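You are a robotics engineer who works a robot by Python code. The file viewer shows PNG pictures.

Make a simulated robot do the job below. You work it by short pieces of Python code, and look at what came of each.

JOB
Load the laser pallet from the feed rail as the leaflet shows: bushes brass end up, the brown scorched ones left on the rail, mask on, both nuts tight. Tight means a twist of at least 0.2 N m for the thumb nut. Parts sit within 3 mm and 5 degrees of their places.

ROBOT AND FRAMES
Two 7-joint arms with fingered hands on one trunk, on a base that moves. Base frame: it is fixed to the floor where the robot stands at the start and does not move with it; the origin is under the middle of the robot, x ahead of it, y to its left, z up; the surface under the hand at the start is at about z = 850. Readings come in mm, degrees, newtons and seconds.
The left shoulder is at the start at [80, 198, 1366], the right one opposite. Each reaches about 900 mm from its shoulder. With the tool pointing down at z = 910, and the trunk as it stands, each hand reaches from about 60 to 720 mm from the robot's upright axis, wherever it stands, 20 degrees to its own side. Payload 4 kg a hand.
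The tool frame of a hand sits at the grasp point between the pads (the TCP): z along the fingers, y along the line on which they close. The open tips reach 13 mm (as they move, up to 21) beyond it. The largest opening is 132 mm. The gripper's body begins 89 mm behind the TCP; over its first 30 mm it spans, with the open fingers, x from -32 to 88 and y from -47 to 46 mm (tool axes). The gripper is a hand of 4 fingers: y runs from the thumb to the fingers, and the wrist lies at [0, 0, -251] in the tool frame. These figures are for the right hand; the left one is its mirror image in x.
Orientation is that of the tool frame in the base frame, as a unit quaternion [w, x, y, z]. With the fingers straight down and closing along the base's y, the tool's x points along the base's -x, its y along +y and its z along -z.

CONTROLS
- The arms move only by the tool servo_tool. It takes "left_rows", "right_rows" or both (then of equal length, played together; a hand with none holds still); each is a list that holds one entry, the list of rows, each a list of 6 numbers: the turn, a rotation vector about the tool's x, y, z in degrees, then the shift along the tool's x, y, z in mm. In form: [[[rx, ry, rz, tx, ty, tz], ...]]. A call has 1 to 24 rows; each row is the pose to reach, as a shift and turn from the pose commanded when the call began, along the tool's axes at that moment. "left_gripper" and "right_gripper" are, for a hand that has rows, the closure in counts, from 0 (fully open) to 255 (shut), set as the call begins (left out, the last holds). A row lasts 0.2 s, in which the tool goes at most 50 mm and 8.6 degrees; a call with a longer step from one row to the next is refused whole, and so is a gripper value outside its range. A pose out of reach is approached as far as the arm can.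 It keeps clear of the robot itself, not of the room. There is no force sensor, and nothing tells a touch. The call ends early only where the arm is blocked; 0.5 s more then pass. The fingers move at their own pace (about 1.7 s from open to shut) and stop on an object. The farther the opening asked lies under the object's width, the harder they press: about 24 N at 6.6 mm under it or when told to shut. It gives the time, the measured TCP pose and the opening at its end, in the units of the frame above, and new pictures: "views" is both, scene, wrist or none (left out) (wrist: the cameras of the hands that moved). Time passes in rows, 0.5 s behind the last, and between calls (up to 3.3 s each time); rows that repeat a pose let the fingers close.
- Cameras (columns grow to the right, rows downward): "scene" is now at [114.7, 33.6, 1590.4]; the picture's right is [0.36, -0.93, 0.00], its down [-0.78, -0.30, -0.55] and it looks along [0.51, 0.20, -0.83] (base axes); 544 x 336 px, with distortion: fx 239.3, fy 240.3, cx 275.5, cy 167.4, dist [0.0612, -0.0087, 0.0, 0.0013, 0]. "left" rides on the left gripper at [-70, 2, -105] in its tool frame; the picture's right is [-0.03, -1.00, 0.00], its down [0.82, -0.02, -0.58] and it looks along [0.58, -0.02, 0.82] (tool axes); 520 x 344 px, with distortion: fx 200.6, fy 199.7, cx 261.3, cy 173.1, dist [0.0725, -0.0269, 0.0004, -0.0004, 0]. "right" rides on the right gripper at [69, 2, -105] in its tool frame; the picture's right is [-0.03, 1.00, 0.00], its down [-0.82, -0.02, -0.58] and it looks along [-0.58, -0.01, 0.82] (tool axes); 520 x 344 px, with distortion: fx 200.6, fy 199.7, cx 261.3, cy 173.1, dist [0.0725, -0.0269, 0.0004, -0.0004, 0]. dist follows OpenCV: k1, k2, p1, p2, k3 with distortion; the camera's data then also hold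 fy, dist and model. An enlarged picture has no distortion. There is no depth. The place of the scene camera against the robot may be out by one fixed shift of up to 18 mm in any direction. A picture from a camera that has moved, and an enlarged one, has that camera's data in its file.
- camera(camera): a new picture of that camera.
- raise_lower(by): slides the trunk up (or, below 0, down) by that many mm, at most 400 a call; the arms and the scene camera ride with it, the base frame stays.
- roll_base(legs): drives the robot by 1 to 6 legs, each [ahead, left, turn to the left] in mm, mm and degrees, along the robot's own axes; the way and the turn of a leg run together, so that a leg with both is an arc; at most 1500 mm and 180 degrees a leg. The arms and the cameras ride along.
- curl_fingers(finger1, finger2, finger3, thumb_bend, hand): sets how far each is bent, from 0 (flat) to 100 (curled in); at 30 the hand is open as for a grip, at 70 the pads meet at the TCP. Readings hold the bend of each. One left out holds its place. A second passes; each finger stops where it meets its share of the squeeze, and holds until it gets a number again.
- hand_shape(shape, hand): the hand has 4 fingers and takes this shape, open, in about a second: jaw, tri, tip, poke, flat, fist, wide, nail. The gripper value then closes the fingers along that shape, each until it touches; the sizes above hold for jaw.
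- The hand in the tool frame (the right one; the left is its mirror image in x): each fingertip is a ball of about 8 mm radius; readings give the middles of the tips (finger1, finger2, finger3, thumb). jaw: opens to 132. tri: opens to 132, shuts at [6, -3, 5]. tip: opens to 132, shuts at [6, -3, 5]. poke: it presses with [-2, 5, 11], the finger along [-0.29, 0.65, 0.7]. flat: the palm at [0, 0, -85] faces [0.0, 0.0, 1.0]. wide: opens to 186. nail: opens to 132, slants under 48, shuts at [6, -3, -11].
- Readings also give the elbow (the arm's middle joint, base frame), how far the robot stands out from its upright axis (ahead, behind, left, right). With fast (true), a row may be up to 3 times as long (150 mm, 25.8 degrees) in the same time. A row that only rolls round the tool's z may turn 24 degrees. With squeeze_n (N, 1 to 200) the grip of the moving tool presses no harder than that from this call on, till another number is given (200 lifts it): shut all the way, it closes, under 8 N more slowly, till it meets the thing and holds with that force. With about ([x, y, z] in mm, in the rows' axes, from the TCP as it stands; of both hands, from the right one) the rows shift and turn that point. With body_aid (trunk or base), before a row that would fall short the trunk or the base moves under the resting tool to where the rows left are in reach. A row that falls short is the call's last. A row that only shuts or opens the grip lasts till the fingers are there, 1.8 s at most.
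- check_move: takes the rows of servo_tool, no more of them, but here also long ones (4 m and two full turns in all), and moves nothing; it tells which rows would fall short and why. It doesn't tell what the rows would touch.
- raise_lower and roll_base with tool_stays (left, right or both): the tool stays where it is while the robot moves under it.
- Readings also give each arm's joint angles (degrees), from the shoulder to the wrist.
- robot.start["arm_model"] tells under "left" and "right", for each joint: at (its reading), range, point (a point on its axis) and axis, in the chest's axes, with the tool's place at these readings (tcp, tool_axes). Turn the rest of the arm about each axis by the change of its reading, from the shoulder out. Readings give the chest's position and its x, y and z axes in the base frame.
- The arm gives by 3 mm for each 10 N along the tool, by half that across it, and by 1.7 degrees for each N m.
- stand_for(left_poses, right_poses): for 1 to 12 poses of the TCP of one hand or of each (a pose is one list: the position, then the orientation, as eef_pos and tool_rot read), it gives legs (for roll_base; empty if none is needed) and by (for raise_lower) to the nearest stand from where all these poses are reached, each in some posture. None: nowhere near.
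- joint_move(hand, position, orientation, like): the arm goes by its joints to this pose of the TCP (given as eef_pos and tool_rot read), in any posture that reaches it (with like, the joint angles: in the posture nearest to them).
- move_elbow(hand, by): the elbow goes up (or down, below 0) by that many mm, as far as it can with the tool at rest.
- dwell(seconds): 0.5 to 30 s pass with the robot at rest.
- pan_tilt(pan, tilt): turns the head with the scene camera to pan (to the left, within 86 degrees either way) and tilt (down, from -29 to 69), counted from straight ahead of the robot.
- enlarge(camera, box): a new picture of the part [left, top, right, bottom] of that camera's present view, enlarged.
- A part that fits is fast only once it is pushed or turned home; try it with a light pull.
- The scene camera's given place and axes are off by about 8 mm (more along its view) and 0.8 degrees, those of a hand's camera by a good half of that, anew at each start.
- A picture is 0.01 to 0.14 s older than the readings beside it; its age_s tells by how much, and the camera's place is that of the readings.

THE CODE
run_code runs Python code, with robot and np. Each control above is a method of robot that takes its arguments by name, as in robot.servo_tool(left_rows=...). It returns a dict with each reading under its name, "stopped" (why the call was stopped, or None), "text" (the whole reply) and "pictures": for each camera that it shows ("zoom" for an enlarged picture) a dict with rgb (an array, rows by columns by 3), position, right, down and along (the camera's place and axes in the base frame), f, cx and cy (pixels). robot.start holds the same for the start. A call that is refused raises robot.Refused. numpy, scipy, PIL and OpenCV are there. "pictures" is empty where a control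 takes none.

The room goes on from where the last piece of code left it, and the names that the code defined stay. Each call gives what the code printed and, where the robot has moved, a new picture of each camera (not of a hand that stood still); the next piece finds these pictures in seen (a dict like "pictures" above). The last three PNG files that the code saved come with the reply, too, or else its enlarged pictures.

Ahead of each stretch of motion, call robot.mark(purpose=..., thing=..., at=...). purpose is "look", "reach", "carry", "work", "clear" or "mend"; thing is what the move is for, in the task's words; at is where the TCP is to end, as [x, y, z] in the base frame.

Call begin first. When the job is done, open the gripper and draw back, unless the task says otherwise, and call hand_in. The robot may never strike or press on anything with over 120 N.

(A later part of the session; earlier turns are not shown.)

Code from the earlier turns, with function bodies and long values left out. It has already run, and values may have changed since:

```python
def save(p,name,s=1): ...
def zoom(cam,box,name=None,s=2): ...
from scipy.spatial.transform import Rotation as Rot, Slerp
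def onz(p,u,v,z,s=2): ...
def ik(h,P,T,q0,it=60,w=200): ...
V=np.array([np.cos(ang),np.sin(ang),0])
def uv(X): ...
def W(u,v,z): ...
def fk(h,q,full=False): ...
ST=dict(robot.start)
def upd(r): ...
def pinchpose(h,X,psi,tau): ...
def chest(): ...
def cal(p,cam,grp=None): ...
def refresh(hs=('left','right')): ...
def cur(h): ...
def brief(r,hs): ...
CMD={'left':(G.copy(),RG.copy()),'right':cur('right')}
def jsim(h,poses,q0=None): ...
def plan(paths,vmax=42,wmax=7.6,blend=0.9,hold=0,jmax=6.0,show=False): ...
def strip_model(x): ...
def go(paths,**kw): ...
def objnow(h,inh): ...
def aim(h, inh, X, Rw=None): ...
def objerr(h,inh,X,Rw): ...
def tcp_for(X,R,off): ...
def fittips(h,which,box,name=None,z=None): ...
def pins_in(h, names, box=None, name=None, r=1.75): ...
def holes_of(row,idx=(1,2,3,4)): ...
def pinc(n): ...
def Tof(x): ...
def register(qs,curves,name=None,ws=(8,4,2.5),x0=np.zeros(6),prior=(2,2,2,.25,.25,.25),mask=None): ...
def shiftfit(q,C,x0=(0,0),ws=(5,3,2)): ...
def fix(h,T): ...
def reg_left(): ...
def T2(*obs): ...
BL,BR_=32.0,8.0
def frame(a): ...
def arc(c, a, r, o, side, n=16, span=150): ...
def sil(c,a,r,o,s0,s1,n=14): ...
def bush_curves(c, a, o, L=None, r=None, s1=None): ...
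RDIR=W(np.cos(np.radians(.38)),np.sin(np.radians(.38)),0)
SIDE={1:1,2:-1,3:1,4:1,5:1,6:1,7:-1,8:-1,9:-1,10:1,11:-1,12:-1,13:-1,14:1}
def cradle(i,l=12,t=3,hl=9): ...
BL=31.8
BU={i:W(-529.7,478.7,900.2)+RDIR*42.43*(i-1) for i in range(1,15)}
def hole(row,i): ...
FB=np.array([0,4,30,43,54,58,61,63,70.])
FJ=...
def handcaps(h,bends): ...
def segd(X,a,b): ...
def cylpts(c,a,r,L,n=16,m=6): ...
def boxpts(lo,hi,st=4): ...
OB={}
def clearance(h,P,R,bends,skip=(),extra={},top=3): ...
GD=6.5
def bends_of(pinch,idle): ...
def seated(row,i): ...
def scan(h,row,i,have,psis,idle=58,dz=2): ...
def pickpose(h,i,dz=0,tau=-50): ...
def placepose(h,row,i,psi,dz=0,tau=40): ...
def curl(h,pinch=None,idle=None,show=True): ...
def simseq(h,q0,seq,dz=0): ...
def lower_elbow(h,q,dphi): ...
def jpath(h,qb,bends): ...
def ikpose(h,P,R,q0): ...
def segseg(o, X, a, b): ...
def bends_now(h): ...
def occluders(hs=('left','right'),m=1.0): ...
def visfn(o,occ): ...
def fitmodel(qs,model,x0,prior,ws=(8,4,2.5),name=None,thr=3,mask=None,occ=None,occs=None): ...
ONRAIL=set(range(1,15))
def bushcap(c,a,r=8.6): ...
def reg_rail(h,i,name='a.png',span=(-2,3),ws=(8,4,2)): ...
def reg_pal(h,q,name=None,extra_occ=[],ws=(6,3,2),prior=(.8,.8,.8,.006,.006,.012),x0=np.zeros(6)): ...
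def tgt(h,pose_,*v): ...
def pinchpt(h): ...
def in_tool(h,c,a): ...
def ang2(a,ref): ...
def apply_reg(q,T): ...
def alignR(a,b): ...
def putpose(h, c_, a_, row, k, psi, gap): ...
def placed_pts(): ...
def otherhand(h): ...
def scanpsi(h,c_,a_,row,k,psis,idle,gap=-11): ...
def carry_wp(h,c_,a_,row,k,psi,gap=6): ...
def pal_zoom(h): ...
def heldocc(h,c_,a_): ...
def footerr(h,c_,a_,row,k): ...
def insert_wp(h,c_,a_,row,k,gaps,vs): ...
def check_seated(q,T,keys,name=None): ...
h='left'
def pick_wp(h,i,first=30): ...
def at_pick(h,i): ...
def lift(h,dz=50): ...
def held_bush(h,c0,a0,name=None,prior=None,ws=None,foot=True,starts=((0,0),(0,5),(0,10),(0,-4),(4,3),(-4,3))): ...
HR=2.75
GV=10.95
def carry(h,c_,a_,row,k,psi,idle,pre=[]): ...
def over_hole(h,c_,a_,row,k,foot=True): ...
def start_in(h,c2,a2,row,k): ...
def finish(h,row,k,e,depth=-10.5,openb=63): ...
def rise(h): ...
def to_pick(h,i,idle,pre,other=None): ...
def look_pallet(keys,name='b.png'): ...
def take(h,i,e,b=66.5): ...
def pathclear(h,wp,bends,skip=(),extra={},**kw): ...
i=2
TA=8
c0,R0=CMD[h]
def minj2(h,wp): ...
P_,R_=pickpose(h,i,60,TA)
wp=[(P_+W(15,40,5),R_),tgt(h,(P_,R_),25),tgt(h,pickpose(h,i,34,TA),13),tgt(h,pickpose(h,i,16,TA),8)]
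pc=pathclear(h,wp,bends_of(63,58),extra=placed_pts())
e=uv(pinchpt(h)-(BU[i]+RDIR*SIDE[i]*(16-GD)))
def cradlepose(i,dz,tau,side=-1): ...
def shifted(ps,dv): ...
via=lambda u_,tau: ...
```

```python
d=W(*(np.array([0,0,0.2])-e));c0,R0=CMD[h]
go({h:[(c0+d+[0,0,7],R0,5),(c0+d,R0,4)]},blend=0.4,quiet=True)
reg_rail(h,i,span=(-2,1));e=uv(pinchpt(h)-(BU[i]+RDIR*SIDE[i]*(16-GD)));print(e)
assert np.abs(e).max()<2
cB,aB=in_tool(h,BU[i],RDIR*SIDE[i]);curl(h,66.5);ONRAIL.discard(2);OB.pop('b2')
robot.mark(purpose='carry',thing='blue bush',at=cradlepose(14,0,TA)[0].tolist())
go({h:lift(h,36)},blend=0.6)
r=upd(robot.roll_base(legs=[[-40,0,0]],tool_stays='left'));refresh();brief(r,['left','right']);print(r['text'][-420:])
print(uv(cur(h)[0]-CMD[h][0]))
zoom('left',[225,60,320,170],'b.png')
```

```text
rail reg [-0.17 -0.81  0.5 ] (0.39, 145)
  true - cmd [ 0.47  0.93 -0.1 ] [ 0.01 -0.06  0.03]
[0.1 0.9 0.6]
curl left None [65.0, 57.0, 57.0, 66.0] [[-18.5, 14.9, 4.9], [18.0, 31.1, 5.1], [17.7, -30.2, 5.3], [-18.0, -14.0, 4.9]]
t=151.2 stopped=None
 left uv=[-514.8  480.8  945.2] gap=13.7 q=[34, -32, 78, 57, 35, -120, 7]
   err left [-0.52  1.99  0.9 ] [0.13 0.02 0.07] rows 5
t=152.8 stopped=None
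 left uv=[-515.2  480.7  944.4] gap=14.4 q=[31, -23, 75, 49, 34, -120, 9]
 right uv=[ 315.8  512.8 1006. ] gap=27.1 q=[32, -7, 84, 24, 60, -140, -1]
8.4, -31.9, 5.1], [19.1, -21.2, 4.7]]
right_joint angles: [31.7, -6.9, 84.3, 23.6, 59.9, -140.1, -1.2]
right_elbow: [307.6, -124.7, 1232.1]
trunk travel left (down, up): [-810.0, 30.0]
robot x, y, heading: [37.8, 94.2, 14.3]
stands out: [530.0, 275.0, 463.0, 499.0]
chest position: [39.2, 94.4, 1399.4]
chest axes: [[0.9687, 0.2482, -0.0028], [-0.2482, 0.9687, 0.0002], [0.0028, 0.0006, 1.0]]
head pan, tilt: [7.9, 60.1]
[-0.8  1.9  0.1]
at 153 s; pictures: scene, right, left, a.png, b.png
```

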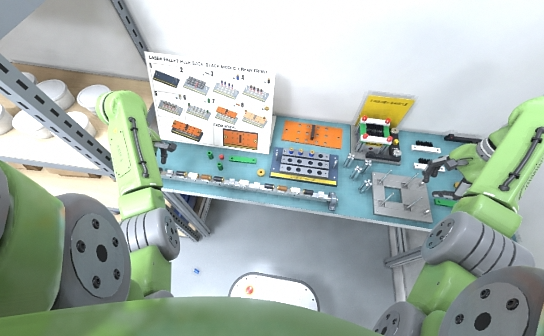

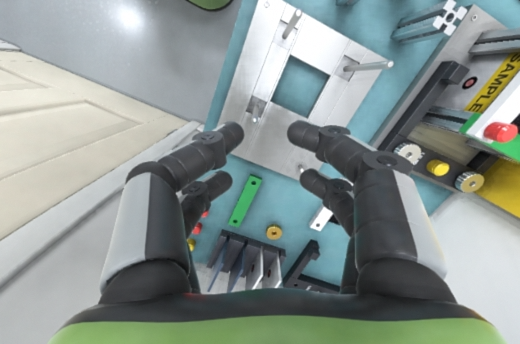

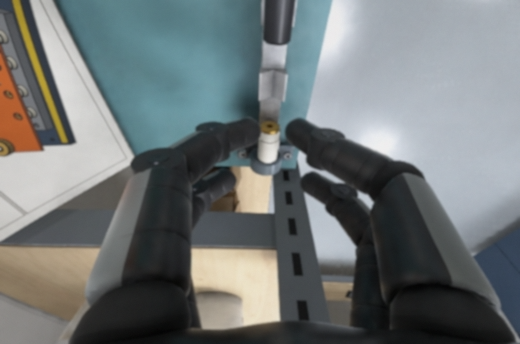

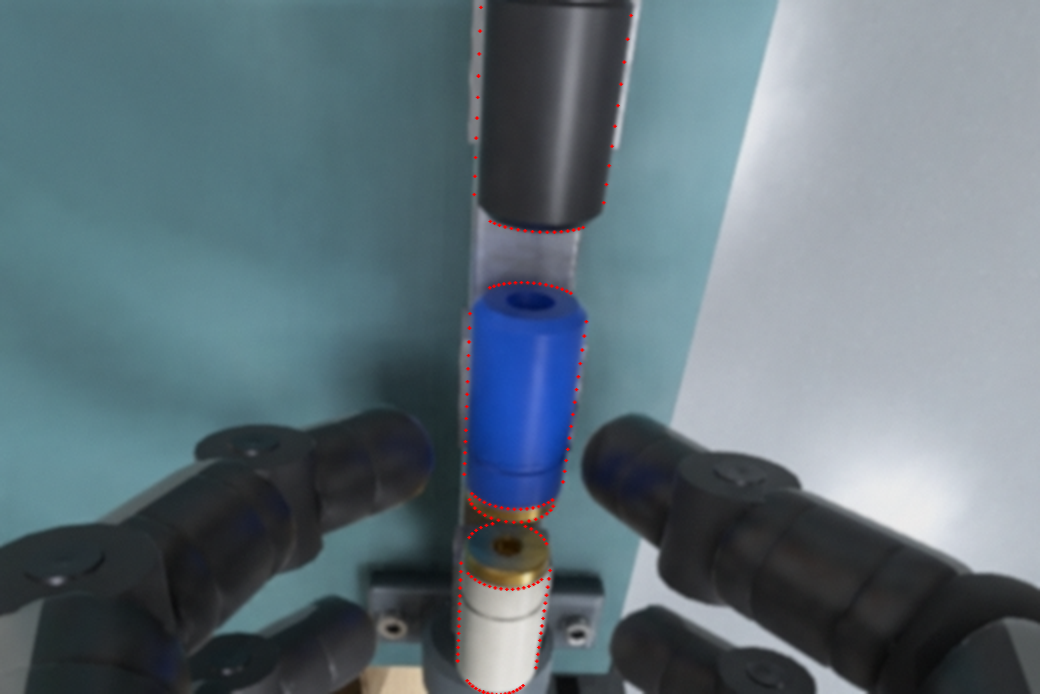

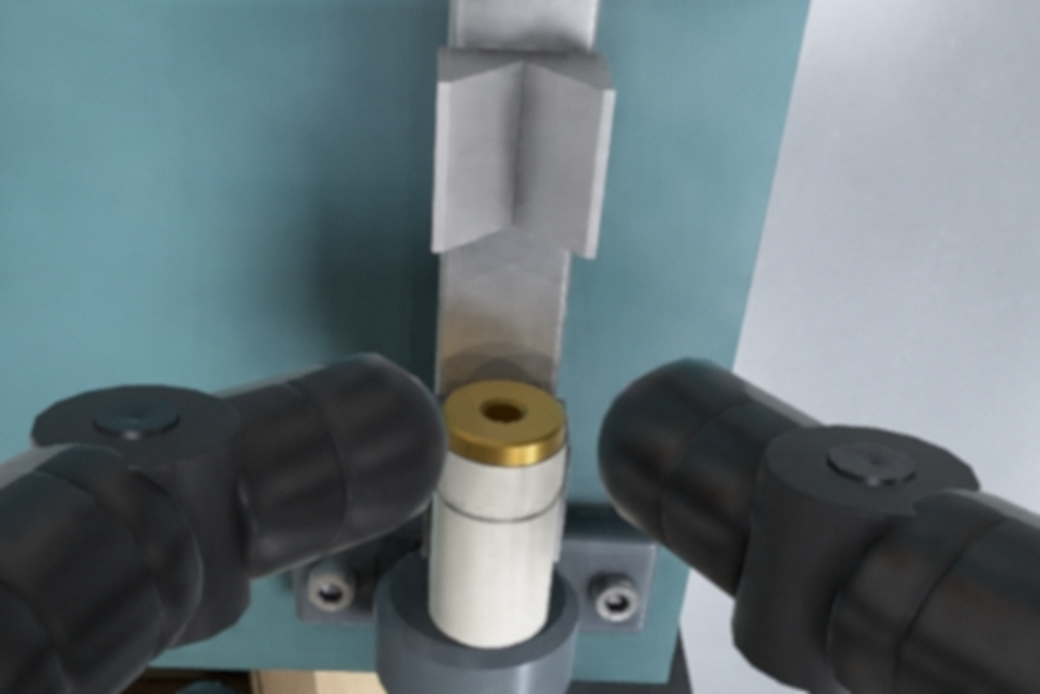

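```python
import inspect
r=robot.camera(camera='scene')
p=r['pictures']['scene']
print({k:(np.round(v,3) if k!='rgb' else v.shape) for k,v in p.items() if k in('position','right','down','along','f','cx','cy','rgb')})
from PIL import Image
Image.fromarray(p['rgb']).resize((1088,672),Image.LANCZOS).save('s0.png')
zf=zoom('scene',[166,250,226,290],'zf')
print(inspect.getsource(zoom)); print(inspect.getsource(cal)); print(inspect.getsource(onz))
print(r['text'][:3000])
```

```text
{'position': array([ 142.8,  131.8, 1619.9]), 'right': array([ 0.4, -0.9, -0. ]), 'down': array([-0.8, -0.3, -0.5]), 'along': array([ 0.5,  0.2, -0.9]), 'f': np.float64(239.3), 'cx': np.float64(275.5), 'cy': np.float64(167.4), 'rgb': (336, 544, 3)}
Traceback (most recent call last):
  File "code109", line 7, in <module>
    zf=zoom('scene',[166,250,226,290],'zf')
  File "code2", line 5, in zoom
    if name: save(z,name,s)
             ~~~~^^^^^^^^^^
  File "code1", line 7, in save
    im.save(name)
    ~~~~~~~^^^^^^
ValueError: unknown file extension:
at 153 s; pictures: s0.png
```

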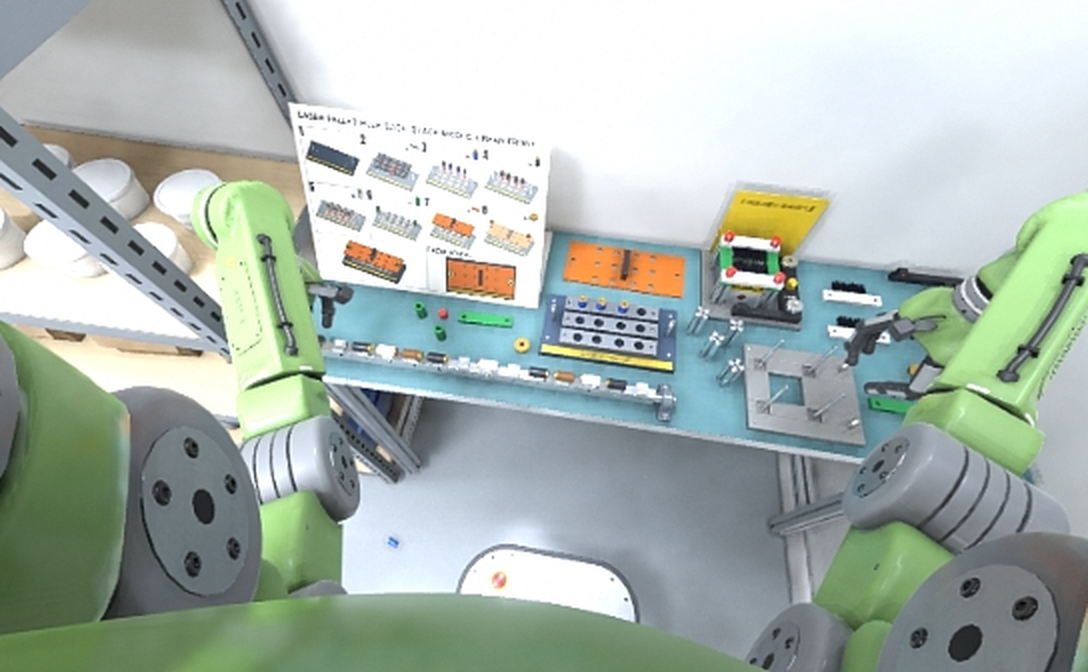

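```python
zf=zoom('scene',[176,256,216,286],'zf.png')
print({k:(np.round(v,4).tolist() if k!='rgb' else v.shape) for k,v in zf.items() if k in('position','right','down','along','f','cx','cy','rgb')})
print(r['text'][:3000])
```

```text
{'position': [142.8, 131.8, 1619.9], 'right': [0.379, -0.9254, -0.0004], 'down': [-0.803, -0.3287, -0.4972], 'along': [0.46, 0.1888, -0.8676], 'f': 2706.5, 'cx': 1157.3, 'cy': -981.5, 'rgb': (333, 544, 3)}
taken
at 153 s; pictures: zf.png
```

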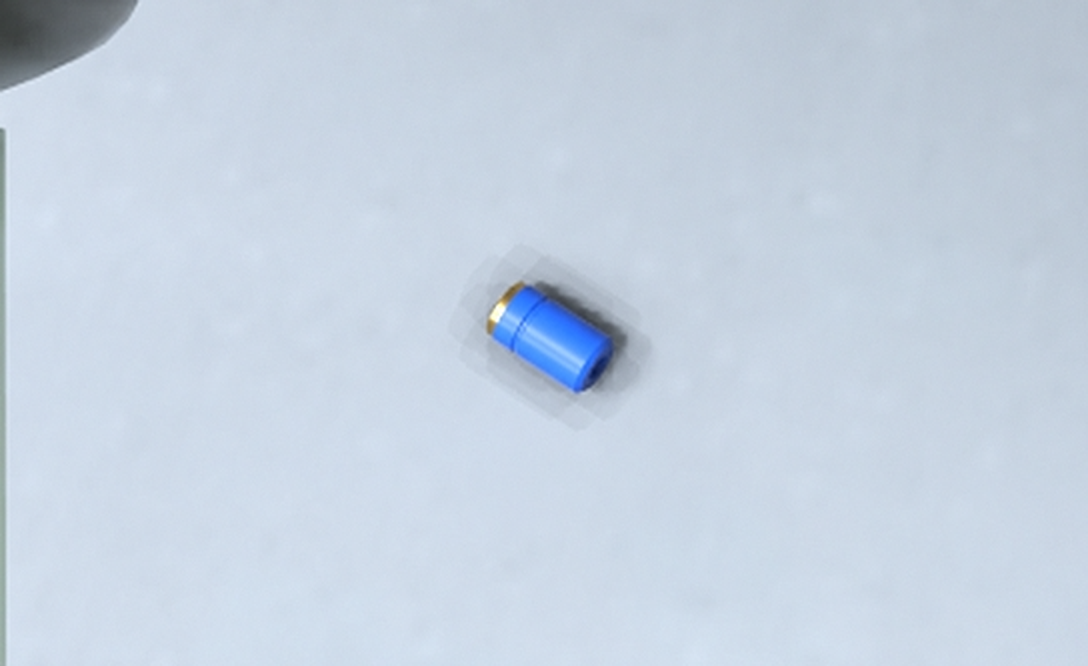

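```python
zc=cal(zf,'scene')
A=onz(zc,503,306,8); B=onz(zc,596,367,8)
print(A,B,np.linalg.norm(A-B)); print(uv(A),uv(B))
A0=onz(zf,503,306,8); B0=onz(zf,596,367,8); print(uv(A0),uv(B0))
print(ST)
print(robot.start['text'][:5000] if 'text' in robot.start else robot.start.keys())
```

```text
': 14.4, 'left_shape': 'fingers', 'left_bend': [66.0, 57.0, 57.0, 66.0], 'left_fingertips': [[-17.6, 14.2, 5.0], [18.0, 31.1, 5.1], [17.7, -30.2, 5.3], [-18.7, -14.5, 5.1]], 'left_joint angles': [30.7, -22.8, 74.7, 49.3, 33.9, -119.7, 9.4], 'left_elbow': [126.3, 367.9, 1168.6], 'right_eef_pos': [576.6, -180.5, 1006.3], 'right_tool_rot': [-0.077, 0.425, 0.901, 0.038], 'right_finger_gap': 27.1, 'right_shape': 'fingers', 'right_bend': [62.0, 55.0, 55.0, 62.0], 'right_fingertips': [[18.6, 21.5, 4.7], [-17.5, 31.2, 4.6], [-18.4, -31.9, 5.1], [19.1, -21.2, 4.7]], 'right_joint angles': [31.7, -6.9, 84.3, 23.6, 59.9, -140.1, -1.2], 'right_elbow': [307.6, -124.7, 1232.1], 'trunk travel left (down, up)': [-810.0, 30.0], 'robot x, y, heading': [37.8, 94.2, 14.3], 'stands out': [530.0, 275.0, 463.0, 499.0], 'chest position': [39.2, 94.4, 1399.4], 'chest axes': [[0.9687, 0.2482, -0.0028], [-0.2482, 0.9687, 0.0002], [0.0028, 0.0006, 1.0]], 'head pan, tilt': [7.9, 60.1], 'pictures': {'scene': {'position': array([ 114.7,   33.6, 1590.4]), 'right': array([ 0.4, -0.9,  0. ]), 'down': array([-0.8, -0.3, -0.6]), 'along': array([ 0.5,  0.2, -0.8]), 'f': 239.3, 'cx': 275.5, 'cy': 167.4, 'fy': 240.3, 'dist': array([ 0.1, -0. ,  0. ,  0. ,  0. ]), 'model': 'radial', 'age_s': 0.052, 'rgb': array([[[156, 158, 154],
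        [156, 158, 155],
        [157, 158, 154],
        ...,
        [234, 242, 249],
        [234, 242, 248],
        [235, 243, 249]],

       [[156, 158, 153],
        [156, 157, 153],
        [155, 157, 153],
        ...,
        [233, 241, 248],
        [232, 240, 247],
        [231, 240, 247]],

       [[157, 158, 153],
        [155, 157, 152],
        [156, 158, 153],
        ...,
        [234, 242, 250],
        [232, 240, 247],
        [231, 240, 247]],

       ...,

       [[ 83, 107,  66],
        [ 82, 107,  66],
        [ 83, 109,  67],
        ...,
        [100, 128,  83],
        [100, 129,  84],
        [100, 129,  85]],

       [[ 83, 107,  66],
        [ 82, 107,  66],
        [ 82, 108,  67],
        ...,
        [ 98, 126,  82],
        [ 97, 126,  81],
        [ 98, 127,  82]],

       [[ 84, 108,  67],
        [ 82, 108,  66],
        [ 83, 109,  68],
        ...,
        [ 98, 126,  82],
        [ 99, 128,  83],
        [ 99, 129,  83]]], shape=(336, 544, 3), dtype=uint8)}, 'right': {'position': array([ 572.1,   78.9, 1221.7]), 'right': array([ 0.,  1., -0.]), 'down': array([ 0.8, -0. ,  0.6]), 'along': array([ 0.6, -0. , -0.8]), 'f': 200.6, 'cx': 261.3, 'cy': 173.1, 'fy': 199.7, 'dist': array([ 0.1, -0. ,  0. , -0. ,  0. ]), 'model': 'radial', 'age_s': 0.032, 'rgb': array([[[138, 144, 144],
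        [137, 145, 146],
        [134, 146, 149],
        ...,
        [135, 135, 121],
        [129, 129, 110],
        [ 90,  88,  66]],

       [[135, 147, 148],
        [131, 145, 148],
        [125, 144, 148],
        ...,
        [103,  97,  65],
        [106,  99,  63],
        [106,  97,  58]],

       [[124, 144, 147],
        [115, 139, 144],
        [105, 134, 141],
        ...,
        [119, 107,  59],
        [122, 109,  58],
        [122, 109,  56]],

       ...,

       [[165, 169, 172],
        [165, 169, 172],
        [165, 169, 171],
        ...,
        [197, 202, 204],
        [197, 201, 204],
        [199, 202, 205]],

       [[165, 169, 172],
        [165, 169, 171],
        [166, 170, 171],
        ...,
        [197, 202, 204],
        [199, 203, 205],
        [198, 202, 205]],

       [[165, 170, 171],
        [165, 170, 171],
        [166, 169, 171],
        ...,
        [198, 202, 204],
        [200, 203, 205],
        [199, 202, 205]]], shape=(344, 520, 3), dtype=uint8)}, 'left': {'position': array([ 405.8,  484.7, 1091.8]), 'right': array([ 0., -1., -0.]), 'down': array([-0.8, -0. ,  0.6]), 'along': array([-0.6, -0. , -0.8]), 'f': 200.6, 'cx': 261.3, 'cy': 173.1, 'fy': 199.7, 'dist': array([ 0.1, -0. ,  0. , -0. ,  0. ]), 'model': 'radial', 'age_s': 0.029, 'rgb': array([[[115, 158, 164],
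        [116, 159, 165],
        [117, 159, 166],
        ...,
        [ 50,  94, 202],
        [ 43,  90, 201],
        [ 40,  88, 201]],

       [[117, 158, 164],
        [116, 157, 164],
        [118, 158, 164],
        ...,
        [ 55, 103, 218],
        [ 51, 101, 217],
        [ 47,  99, 215]],

       [[116, 156, 162],
        [116, 155, 162],
        [118, 155, 162],
        ...,
        [ 58, 112, 231],
        [ 56, 111, 231],
        [ 53, 109, 229]],

       ...,

       [[154, 155, 158],
        [135, 137, 140],
        [113, 117, 119],
        ...,
        [ 46,  49,  48],
        [ 40,  42,  42],
        [ 42,  43,  43]],

       [[135, 136, 139],
        [119, 121, 124],
        [106, 110, 113],
        ...,
        [ 59,  61,  61],
        [ 59,  61,  60],
        [ 62,  64,  63]],

       [[114, 116, 118],
        [106, 109, 112],
        [104, 108, 112],
        ...,
        [ 69,  72,  71],
        [ 74,  76,  76],
        [ 77,  80,  80]]], shape=(344, 520, 3), dtype=uint8)}}, 'arm_model': {'left': {'at': [48.32, -20.03, 70.05, 68.14, 105.8, 163.94, 147.44], 'range': [[-107.0, 107.0], [-66.0, 124.0], [-26.0, 95.0], [2.0, 147.0], [-164.0, 164.0], [-164.0, 164.0], [-172.0, 172.0]], 'point': [[76.2, 195.3, 100.7], [76.5, 195.4, 0.6], [38.6, 152.7, -157.3], [139.8, 266.2, -237.2], [208.3, 343.2, -222.6], [329.7, 479.7, -124.1], [330.0, 479.8, -194.1]], 'axis': [[-0.0026, -0.0016, 1.0], [0.7469, -0.6649, 0.0009], [0.7469, -0.6649, 0.0009], [0.7469, -0.6649, 0.0009], [-0.585, -0.6578, -0.4744], [-0.732, -0.467, 0.496], [-0.0042, -0.0023, 1.0]], 'slides': [False, False, False, False, False, False, False], 'tcp': [330.8, 480.2, -375.5], 'tool_axes': [[-1.0, 0.0002, -0.0042], [0.0002, 1.0, 0.0023], [0.0042, 0.0023, -1.0]]}, 'right': {'at': [-25.99, 67.2, 5.72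, 40.01, 119.62, 148.28, 55.61], 'range': [[-107.0, 107.0], [-66.0, 124.0], [-26.0, 95.0], [2.0, 147.0], [-164.0, 164.0], [-164.0, 164.0], [-172.0, 172.0]], 'point': [[76.2, -199.8, 100.1], [76.5, -199.7, 0.0], [215.8, -131.7, -64.6], [369.7, -56.7, -78.9], [463.1, -11.2, -73.8], [634.7, 72.4, 7.6], [635.0, 72.6, -62.4]], 'axis': [[0.0026, 0.0016, -1.0], [0.4382, -0.8989, -0.0003], [0.4382, -0.8989, -0.0003], [0.4382, -0.8989, -0.0003], [0.8268, 0.403, 0.3924], [0.4915, 0.7159, -0.496], [0.0044, 0.0028, -1.0]], 'slides': [False, False, False, False, False, False, False], 'tcp': [635.8, 73.2, -243.7], 'tool_axes': [[-1.0, 0.0003, -0.0043], [0.0003, 1.0, 0.0028], [0.0044, 0.0028, -1.0]]}}, "left joints allow a turn about the tool's z of": [190.0, -170.0], "right joints allow a turn about the tool's z of": [180.0, -190.0], 'stopped in row 5 (right hand)': "the arm was blocked (arm near the robot's body); the commanded pose is now the measured one", 'right hand out of reach, approached as far as the arm can': 'row 1', 'stopped in row 6 (right hand)': 'the arm was blocked; the commanded pose is now the measured one', 'stopped in row 1 (left hand)': 'the arm was blocked; the commanded pose is now the measured one'}
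time_s: 0.0
left_eef_pos: [336.8, 484.7, 986.8]
left_tool_rot: [0.0, 0.001, 1.0, 0.001]
left_finger_gap: 132.2
left_shape: jaw
left_bend: [30.0, 30.0, 30.0, 30.0]
left_fingertips: [[-18.0, 74.4, 5.6], [17.6, 73.6, 5.7], [18.1, -74.2, 5.1], [-18.3, -74.2, 5.2]]
left_joint angles: [48.3, -20.0, 70.0, 68.1, 105.8, 163.9, 147.4]
left_elbow: [140.9, 267.2, 1129.5]
right_eef_pos: [641.4, 77.0, 1118.5]
right_tool_rot: [0.0, -0.001, 1.0, 0.0]
right_finger_gap: 131.8
right_shape: jaw
right_bend: [30.0, 30.0, 30.0, 30.0]
right_fingertips: [[18.3, 74.0, 5.4], [-17.5, 73.9, 6.1], [-18.5, -74.0, 5.8], [18.8, -73.9, 5.6]]
right_joint angles: [-26.0, 67.2, 5.7, 40.0, 119.6, 148.3, 55.6]
right_elbow: [369.6, -53.4, 1285.1]
trunk travel left (down, up): [-775.0, 65.0]
robot x, y, heading: [0.5, 2.0, 0.1]
stands out: [701.0, 275.0, 567.0, 286.0]
chest position: [2.5, 0.9, 1366.5]
chest axes: [[1.0, 0.0, -0.0026], [0.0, 1.0, -0.0016], [0.0026, 0.0016, 1.0]]
head pan, tilt: [21.0, 56.4]
at 153 s; pictures: none, as the robot has not moved
```

```python
print(A,B,np.linalg.norm(A-B)); print(uv(A),uv(B)); print(uv(A0),uv(B0))
```

```text
[110.1 634.6   8. ] [107.1 602.9   8. ] 31.86692082884367
[-587.7  263.5    8. ] [-557.7  252.7    8. ]
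[-617.6  299.5    8. ] [-587.5  288.     8. ]
at 153 s; pictures: none, as the robot has not moved
```

```python
print('GD',GD,'BL',BL,'BR',BR_,'HR',HR,'GV',GV)
print(FB); print(np.round(FJ,1))
for k,X in OB.items():
    Y=uv(X); print(k,len(X),Y.min(0).round(),Y.max(0).round())
print({i:uv(BU[i]).round(1).tolist() for i in BU} if isinstance(BU,dict) else uv(np.array(BU[1:])))
z1=zoom('scene',[290,180,350,216],'z1.png')
z2=zoom('scene',[228,168,288,204],'z2.png')
pl_=robot.camera(camera='left')['pictures']['left']; save(pl_,'l.png',2)
```

```text
GD 6.5 BL 31.8 BR 8.0 HR 2.75 GV 10.95
[ 0.  4. 30. 43. 54. 58. 61. 63. 70.]
[[100.6 -14.5  89.4 -37.   67.  -62. ]
 [100.  -10.4  85.5 -32.   64.  -59. ]
 [ 74.    5.3  68.3 -19.4  55.6 -51.4]
 [ 53.3   5.5  58.6 -17.   55.  -51. ]
 [ 35.3   5.2  46.8 -14.6  51.  -48.5]
 [ 28.    5.   42.  -14.5  48.6 -47.5]
 [ 23.1   5.   37.8 -13.5  46.  -46.5]
 [ 19.6   5.   35.6 -13.2  44.2 -45.8]
 [  8.    5.   27.5  -9.   39.  -43. ]]
stL 160 [-147.  602.  862.] [-139.  610.  912.]
stR 160 [ 58. 603. 862.] [ 66. 611. 912.]
b1 128 [-546.  471.  892.] [-514.  487.  908.]
b3 128 [-461.  471.  892.] [-429.  487.  908.]
b4 128 [-418.  472.  892.] [-386.  488.  908.]
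b5 128 [-376.  472.  892.] [-344.  488.  908.]
b6 128 [-334.  472.  892.] [-302.  488.  908.]
b8 128 [-249.  473.  892.] [-217.  489.  908.]
b10 128 [-164.  473.  892.] [-132.  489.  908.]
b11 128 [-121.  473.  892.] [-89. 490. 908.]
b12 128 [-79. 474. 892.] [-47. 490. 908.]
b13 128 [-37. 474. 892.] [ -4. 490. 908.]
rail 1680 [-555.  469.  880.] [ 45. 492. 896.]
pillowR 346 [ 56. 453. 850.] [ 76. 512. 886.]
pillowL 346 [-584.  449.  850.] [-564.  508.  886.]
strips 1400 [-126.  557.  875.] [ 45. 655. 877.]
pallet 1680 [-158.  536.  861.] [ 77. 660. 863.]
P1 100 [ 99. 620. 850.] [125. 647. 914.]
P2 100 [122. 574. 850.] [148. 601. 914.]
P3 100 [155. 604. 850.] [181. 631. 914.]
P4 100 [153. 528. 850.] [179. 555. 914.]
spA 128 [-395.  576.  849.] [-378.  594.  881.]
spB 128 [-347.  537.  849.] [-329.  554.  881.]
nut1 128 [-204.  534.  850.] [-177.  562.  862.]
post 560 [-640.  436.  850.] [-600.  477. 1400.]
leaflet 1040 [-570.  630.  850.] [-172.  810. 1100.]
handle 304 [-30. 727. 852.] [-18. 782. 882.]
sample 860 [ 85. 655. 850.] [250. 812. 975.]
jigplate 612 [203. 462. 850.] [365. 635. 860.]
jig0 84 [224. 497. 853.] [229. 503. 943.]
jig1 84 [304. 498. 853.] [309. 504. 943.]
jig2 84 [303. 578. 853.] [309. 584. 943.]
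jig3 84 [223. 575. 853.] [229. 581. 943.]
{1: [-529.7, 478.7, 900.2], 2: [-487.3, 479.0, 900.2], 3: [-444.8, 479.3, 900.2], 4: [-402.4, 479.5, 900.2], 5: [-360.0, 479.8, 900.2], 6: [-317.6, 480.1, 900.2], 7: [-275.1, 480.4, 900.2], 8: [-232.7, 480.7, 900.2], 9: [-190.3, 481.0, 900.2], 10: [-147.8, 481.2, 900.2], 11: [-105.4, 481.5, 900.2], 12: [-63.0, 481.8, 900.2], 13: [-20.6, 482.1, 900.2], 14: [21.9, 482.4, 900.2]}
at 153 s; pictures: z1.png, z2.png, l.png
```

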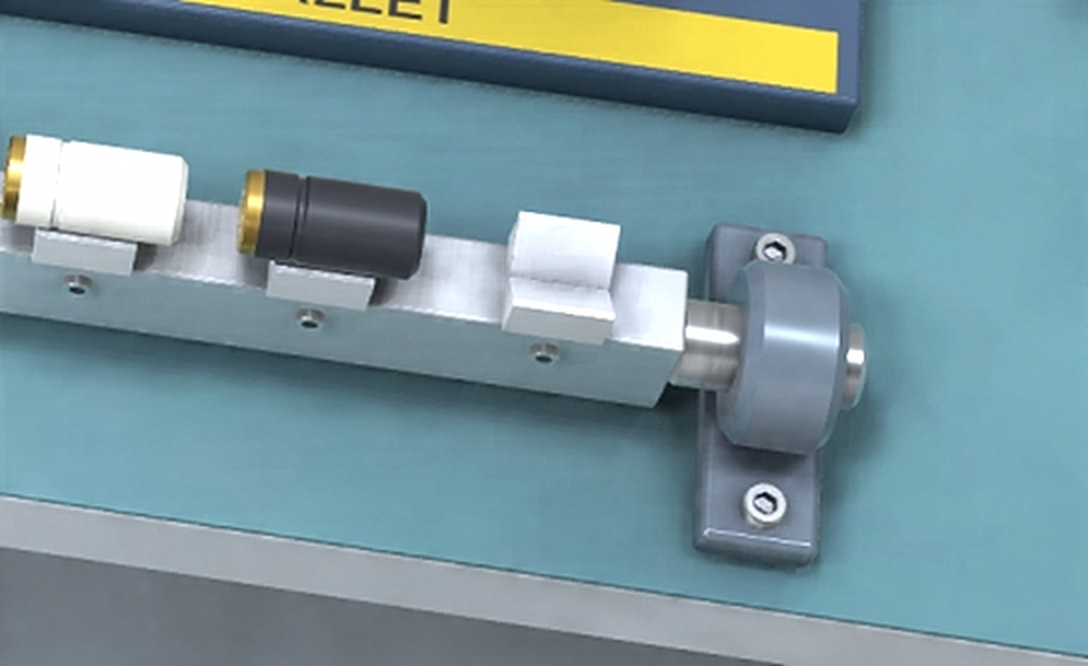

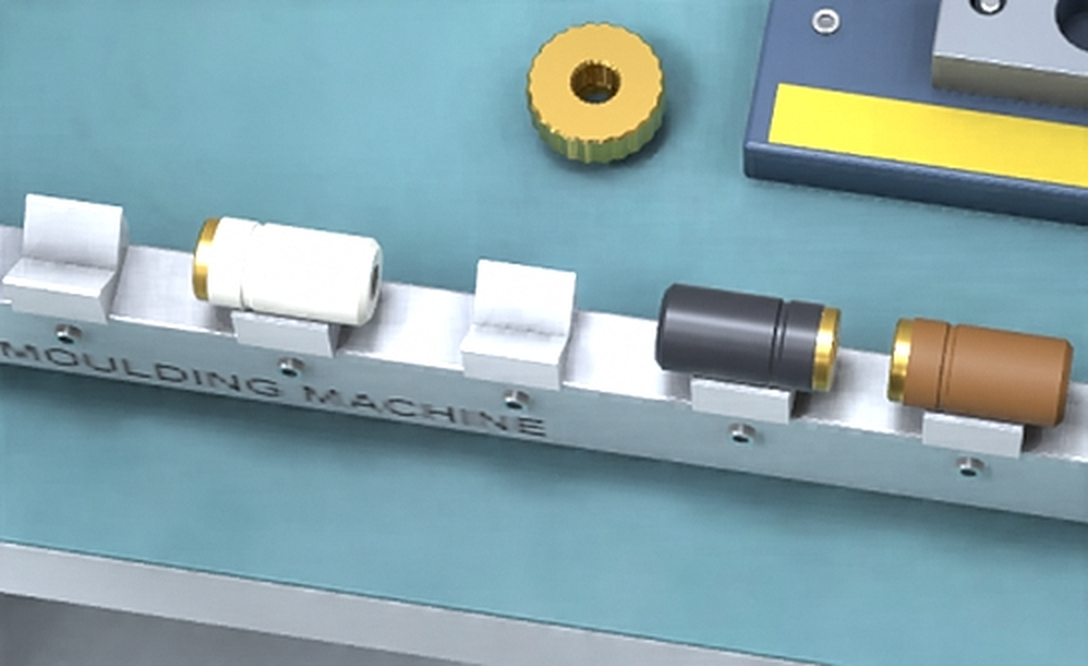

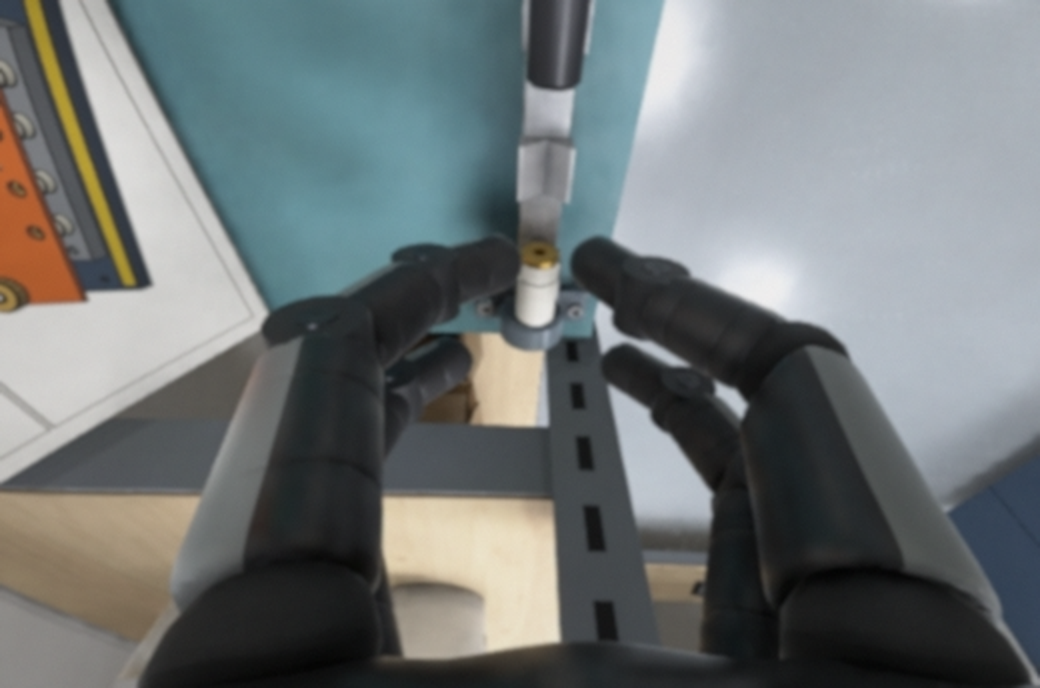

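```python
pc=cal(p,'scene')
for nm,(a,b) in dict(legR=(775,527),legL=(415,468),shelfpost=(395,478),baseFL=(460,590),baseF=(540,548),baseFR=(636,610),rR=(800,600)).items():
    print(nm,uv(onz(pc,a,b,0)).round(),uv(onz(pc,a,b,300)).round())
FB_=(A+B)/2; ax=(A-B)/np.linalg.norm(A-B)
c,Ach=chest()
for psi in(-20,160):
  for dz in (-450,-550,-650,-750,-800):
    P,R=pinchpose('left',FB_+[0,0,3],psi,8)
    q0=np.array(ST['left_joint angles'],float)
    best=None
    for j7 in(-100,0,100):
        q0[6]=j7
        q,e=ik('left',Ach.T@(P-c-[0,0,dz]),Ach.T@R,q0,200)
        if best is None or e<best[1]: best=(q,e)
    print(psi,dz,best[0].round(),round(best[1],1))
P,R=pinchpose('left',FB_+[0,0,3],-20,8)
qq=Rot.from_matrix(R).as_quat(); 
s=robot.stand_for(left_poses=[list(P)+[qq[3],*qq[:3]]]); print(s['text'])
```

```text
legR [584. 496.   0.] [460. 433. 300.]
legL [-578.  485.    0.] [-486.  424.  300.]
shelfpost [-632.  444.    0.] [-530.  390.  300.]
baseFL [-341.  168.    0.] [-293.  165.  300.]
baseF [-128.  313.    0.] [-119.  284.  300.]
baseFR [173. 201.   0.] [126. 193. 300.]
rR [637. 309.   0.] [503. 281. 300.]
-20 -450 [ 64.  14.  -6.  32.   6. -47.  19.] 107.4
-20 -550 [ 64.  17.  -6.  33.   4. -53.  25.] 19.0
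-20 -650 [ 64. -12.  42.  28.  10. -70.  29.] 0.0
-20 -750 [ 64. -26.  50.  55.  21. -96.  36.] 0.0
-20 -800 [ 65. -38.  75.  43.  22. -97.  36.] 0.0
160 -450 [  71.   15.   -6.   31.   17.  -45. -166.] 111.9
160 -550 [ 71.  37. -19.  11.  26. -34. 172.] 20.6
160 -650 [  71.   -8.   26.   46.   30.  -76. -164.] 0.0
160 -750 [  71.  -23.   43.   62.   38.  -98. -152.] 0.0
160 -800 [  71.  -28.   50.   68.   43. -108. -146.] 0.0
legs: []
by: -800.0
at 153 s; pictures: scene
```

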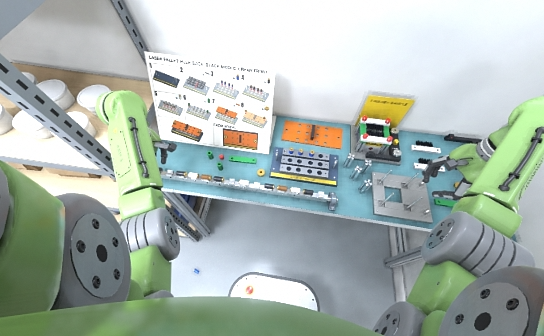

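```python
refresh(); CMD['right']=cur('right')
print(uv(CMD['left'][0]),uv(cur('left')[0]),uv(CMD['right'][0]))
def armpts(h,q,dz=0):
    c,A_=chest();P,T,pts,axs=fk(h,q,True);return uv(np.vstack([pts,P])@A_.T+c+[0,0,dz]).round()
for X,psi,tau in [((400,300,1020),115,-10),((420,290,1050),90,-10),((380,300,980),60,0),((430,280,1000),70,0)]:
    wp=[pinchpose('right',W(*X),psi,tau)]
    q=simseq('right',ST['right_joint angles'],[(str(X),wp)]); print(armpts('right',q)[[2,3,5,7]].tolist())
PSF=-np.degrees(np.arctan2(uv(ax)[1],-uv(ax)[0])); print(PSF,uv(ax))
for z in(760,800,850):
    wp=[pinchpose('left',W(-520,400,955),-75,5),pinchpose('left',W(-560,290,930),-35,5),pinchpose('left',FB_+[0,0,z-8],PSF,5)]
    q=simseq('left',ST['left_joint angles'],[(str(z),wp)]); print(armpts('left',q).tolist())
    print(pathclear('left',wp,bends_of(55,50)))
```

```text
[-514.3  478.8  944.3] [-515.2  480.7  944.4] [ 315.8  512.8 1006. ]
   right (400, 300, 1020) [  61  -29   95   41   70 -159  -16] minj2 -29.0 maxj3 95.0 minj6 -159.0 err 0.1
[[45.0, 98.0, 1253.0], [192.0, 179.0, 1216.0], [456.0, 326.0, 1269.0], [417.0, 308.0, 1022.0]]
   right (420, 290, 1050) [  67  -27   95   43   79 -164    9] minj2 -27.0 maxj3 95.0 minj6 -164.0 err 9.7
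[[47.0, 109.0, 1250.0], [203.0, 174.0, 1220.0], [479.0, 288.0, 1294.0], [442.0, 292.0, 1045.0]]
   right (380, 300, 980) [  61  -50   94   61   48 -132   17] minj2 -50.0 maxj3 95.0 minj6 -140.0 err 0.1
[[4.0, 76.0, 1292.0], [129.0, 144.0, 1196.0], [396.0, 291.0, 1236.0], [396.0, 291.0, 985.0]]
   right (430, 280, 1000) [  68  -39   94   52   51 -136    4] minj2 -39.0 maxj3 95.0 minj6 -140.0 err 0.1
[[21.0, 98.0, 1268.0], [167.0, 159.0, 1202.0], [447.0, 274.0, 1256.0], [447.0, 274.0, 1005.0]]
-19.814490638925925 [-0.9  0.3  0. ]
   left 760 [ 67 -29  59  47  22 -91  32] minj2 -46.0 maxj3 85.0 minj6 -125.0 err 0.1
[[-277.0, 138.0, 1500.0], [-277.0, 138.0, 1400.0], [-202.0, 105.0, 1253.0], [-306.0, 150.0, 1125.0], [-386.0, 183.0, 1066.0], [-571.0, 262.0, 1017.0], [-573.0, 256.0, 947.0], [-579.0, 242.0, 767.0]]
left rows 14 ik err 0.2 qend [ 67 -30  59  47  22 -91  31] min [  31  -46   59   47   22 -125    9] max [ 67 -23  85  60  39 -91  34]
((np.float64(-97.5), 'table', ''), 13)
   left 800 [ 67 -35  66  51  25 -99  34] minj2 -46.0 maxj3 85.0 minj6 -125.0 err 0.1
[[-277.0, 138.0, 1500.0], [-277.0, 138.0, 1400.0], [-190.0, 100.0, 1261.0], [-298.0, 146.0, 1136.0], [-382.0, 182.0, 1087.0], [-571.0, 262.0, 1057.0], [-573.0, 256.0, 987.0], [-579.0, 242.0, 807.0]]
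left rows 13 ik err 0.2 qend [ 67 -35  66  51  25 -99  34] min [  31  -46   66   50   25 -126    9] max [ 67 -23  85  60  39 -99  34]
((np.float64(-57.5), 'table', ''), 12)
   left 850 [  67  -40   74   55   29 -108   38] minj2 -46.0 maxj3 85.0 minj6 -125.0 err 0.1
[[-277.0, 138.0, 1500.0], [-277.0, 138.0, 1400.0], [-178.0, 95.0, 1271.0], [-291.0, 143.0, 1152.0], [-380.0, 181.0, 1113.0], [-571.0, 262.0, 1107.0], [-573.0, 256.0, 1037.0], [-579.0, 242.0, 857.0]]
left rows 12 ik err 0.2 qend [  67  -40   74   55   29 -108   37] min [  31  -46   74   50   29 -125    9] max [  67  -23   85   60   39 -108   37]
((np.float64(-7.5), 'table', ''), 11)
at 153 s; pictures: none, as the robot has not moved
```

```python
robot.mark(purpose='mend',thing='blue bush (dropped on the floor)',at=FB_.tolist())
r=upd(robot.roll_base(legs=[[-200,0,0]]));refresh()
print(r['stopped'],ST['robot x, y, heading'],ST['stands out'],uv(cur('left')[0]),uv(cur('right')[0]))
for h in('left','right'): CMD[h]=cur(h); print(armpts(h,ST[h+'_joint angles']).tolist())
p=robot.camera(camera='scene')['pictures']['scene'];save(p,'s0.png',2)
```

```text
None [-154.9, 44.3, 14.4] [527.0, 275.0, 463.0, 499.0] [-513.6  278.   945.7] [ 316.2  313.6 1007.7]
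[[-277.0, -65.0, 1501.0], [-277.0, -65.0, 1401.0], [-244.0, -121.0, 1246.0], [-323.0, 12.0, 1171.0], [-376.0, 100.0, 1155.0], [-481.0, 275.0, 1197.0], [-491.0, 275.0, 1127.0], [-516.0, 276.0, 948.0]]
[[118.0, -64.0, 1500.0], [118.0, -64.0, 1400.0], [107.0, -81.0, 1234.0], [197.0, 65.0, 1232.0], [251.0, 153.0, 1216.0], [357.0, 326.0, 1256.0], [346.0, 322.0, 1187.0], [317.0, 310.0, 1008.0]]
at 155 s; pictures: scene, right, left, s0.png
```

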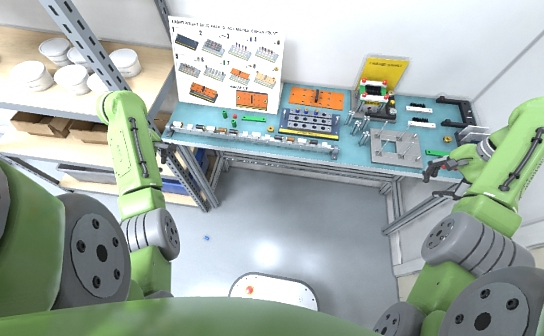

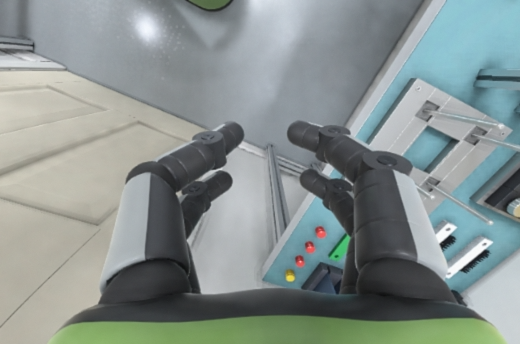

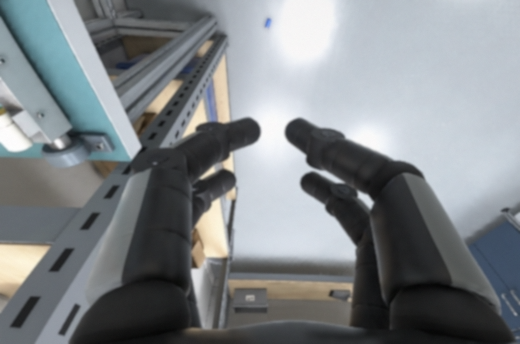

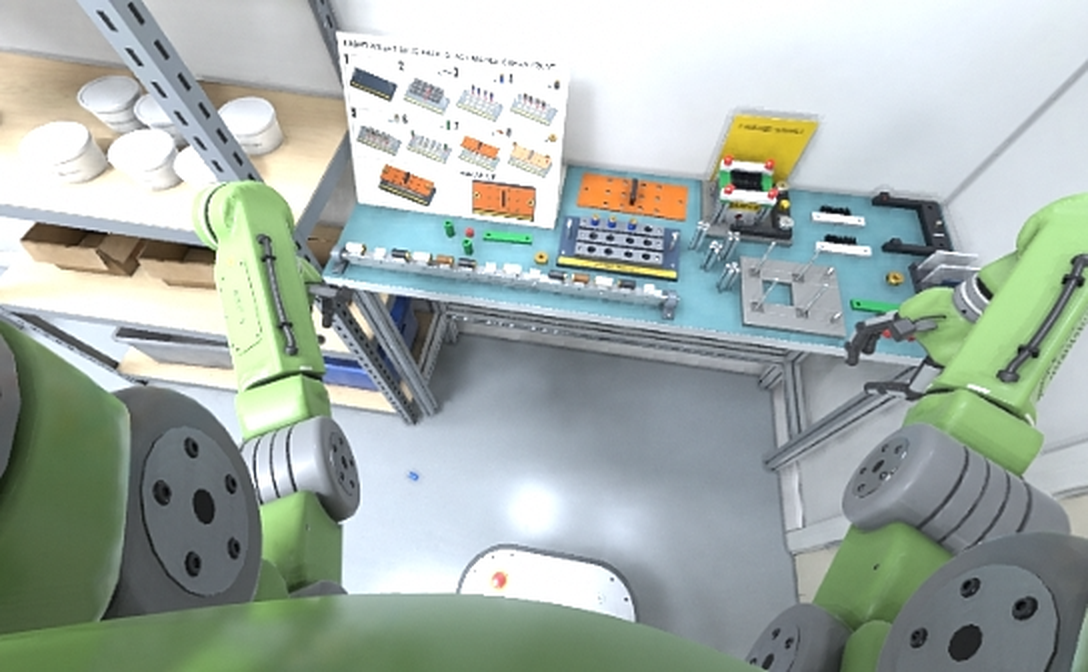

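```python
def bluefit(q,z=8):
    im=q['rgb'].astype(float);m=(im[...,2]-im[...,0]>60);ys,xs=np.nonzero(m);return onz(q,xs.mean(),ys.mean(),z,1)
zl=cal(zoom('left',[248,8,288,38],'zl.png'),'left');zs=cal(zoom('scene',[186,223,226,253],'zs.png'),'scene')
print(uv(bluefit(zl)),uv(bluefit(zs)),uv(bluefit(zc)))
c,Ach=chest()
for dz in(-650,-700,-750):
    wp=[pinchpose('left',FB_+[0,0,120-dz],PSF,5)];wp2=[pinchpose('left',FB_+[0,0,3-dz],PSF,5)]
    q=simseq('left',ST['left_joint angles'],[(str(dz),wp),('down',wp2)])
```

```text
[-567.7  256.8    8. ] [-571.7  256.9    8. ] [-571.7  257.4    8. ]
   left -650 [ 42   1  47  26  23 -92  57] minj2 -23.0 maxj3 75.0 minj6 -120.0 err 0.2
   left down [ 42  44 -12  16  10 -58  47] minj2 2.0 maxj3 47.0 minj6 -92.0 err 13.4
   left -700 [  42   -5   58   29   27 -102   60] minj2 -23.0 maxj3 75.0 minj6 -120.0 err 0.1
   left down [ 42  15  27  20  17 -77  52] minj2 -5.0 maxj3 57.0 minj6 -102.0 err 0.1
   left -750 [  42   -9   67   31   32 -111   64] minj2 -23.0 maxj3 75.0 minj6 -120.0 err 0.1
   left down [ 42   4  43  25  21 -89  56] minj2 -9.0 maxj3 67.0 minj6 -111.0 err 0.1
at 155 s; pictures: zl.png, zs.png
```

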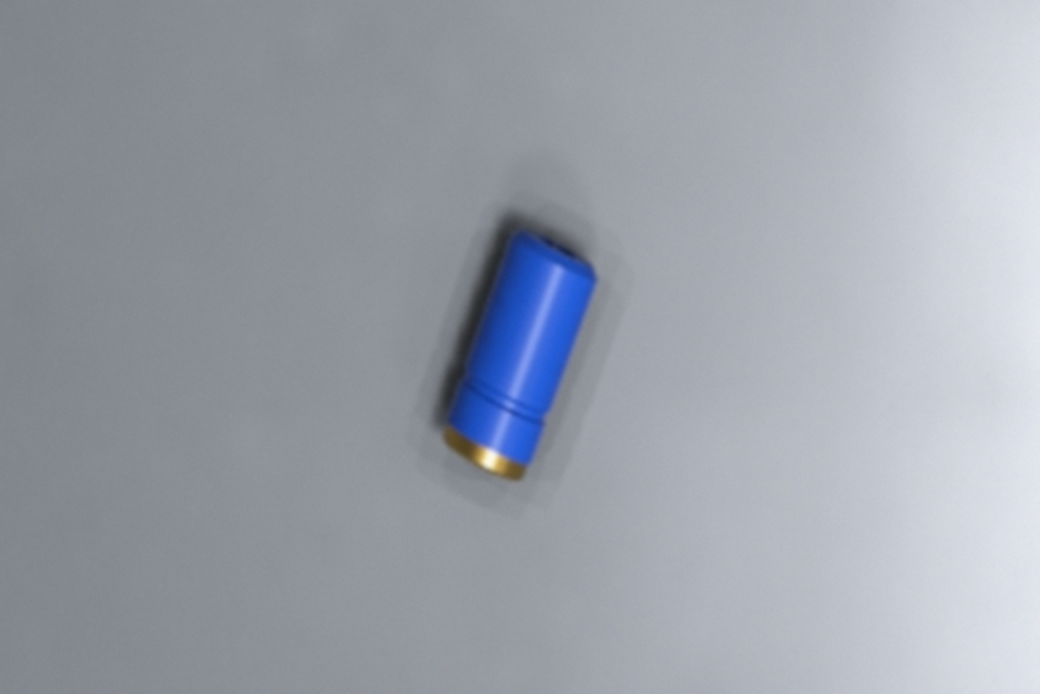

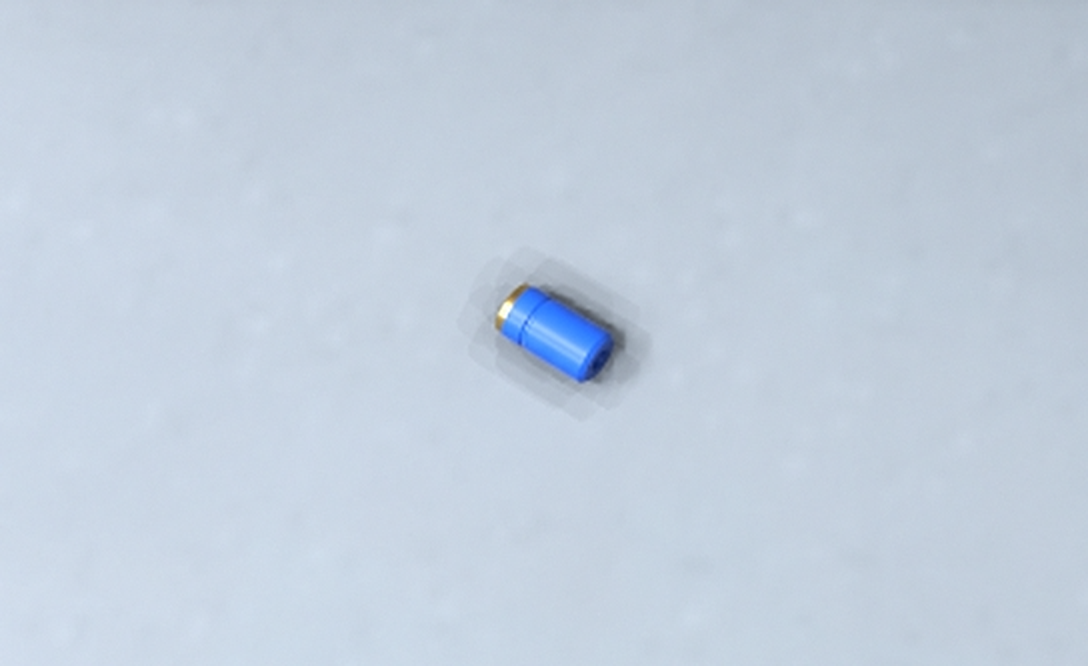

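```python
FB_=W(-570,257,8)
robot.mark(purpose='mend',thing='blue bush (dropped on the floor)',at=(FB_+[0,0,8]).tolist())
for by in(-400,-350):
    r=upd(robot.raise_lower(by=by));refresh();print(r['stopped'],ST['trunk travel left (down, up)'],uv(cur('left')[0]),uv(cur('right')[0]))
    if r['stopped']: break
for h in('left','right'): CMD[h]=cur(h)
if not r['stopped']:
    curl('left',55,55)
    go({'left':[pinchpose('left',FB_+[0,0,90],PSF,5),pinchpose('left',FB_+[0,0,40],PSF,5)+(16,)]})
```

```text
None [-410.0, 430.0] [-515.9  279.9  543.6] [316.  315.7 605.8]
None [-60.0, 780.0] [-515.5  279.5  195.1] [315.1 314.9 257.2]
curl left None [56.0, 55.0, 55.0, 55.0] [[-17.7, 31.8, 5.4], [17.7, 33.8, 4.8], [18.8, -32.0, 4.6], [-19.2, -31.8, 4.9]]
t=171.4 stopped=None
 left uv=[-575.1  240.9   53. ] gap=50.0 q=[42, -3, 52, 29, 25, -96, 58]
   err left [ 0.86  0.36 -1.5 ] [ 0.35 -0.12 -0.13] rows 14
at 171 s; pictures: scene, right, left
```

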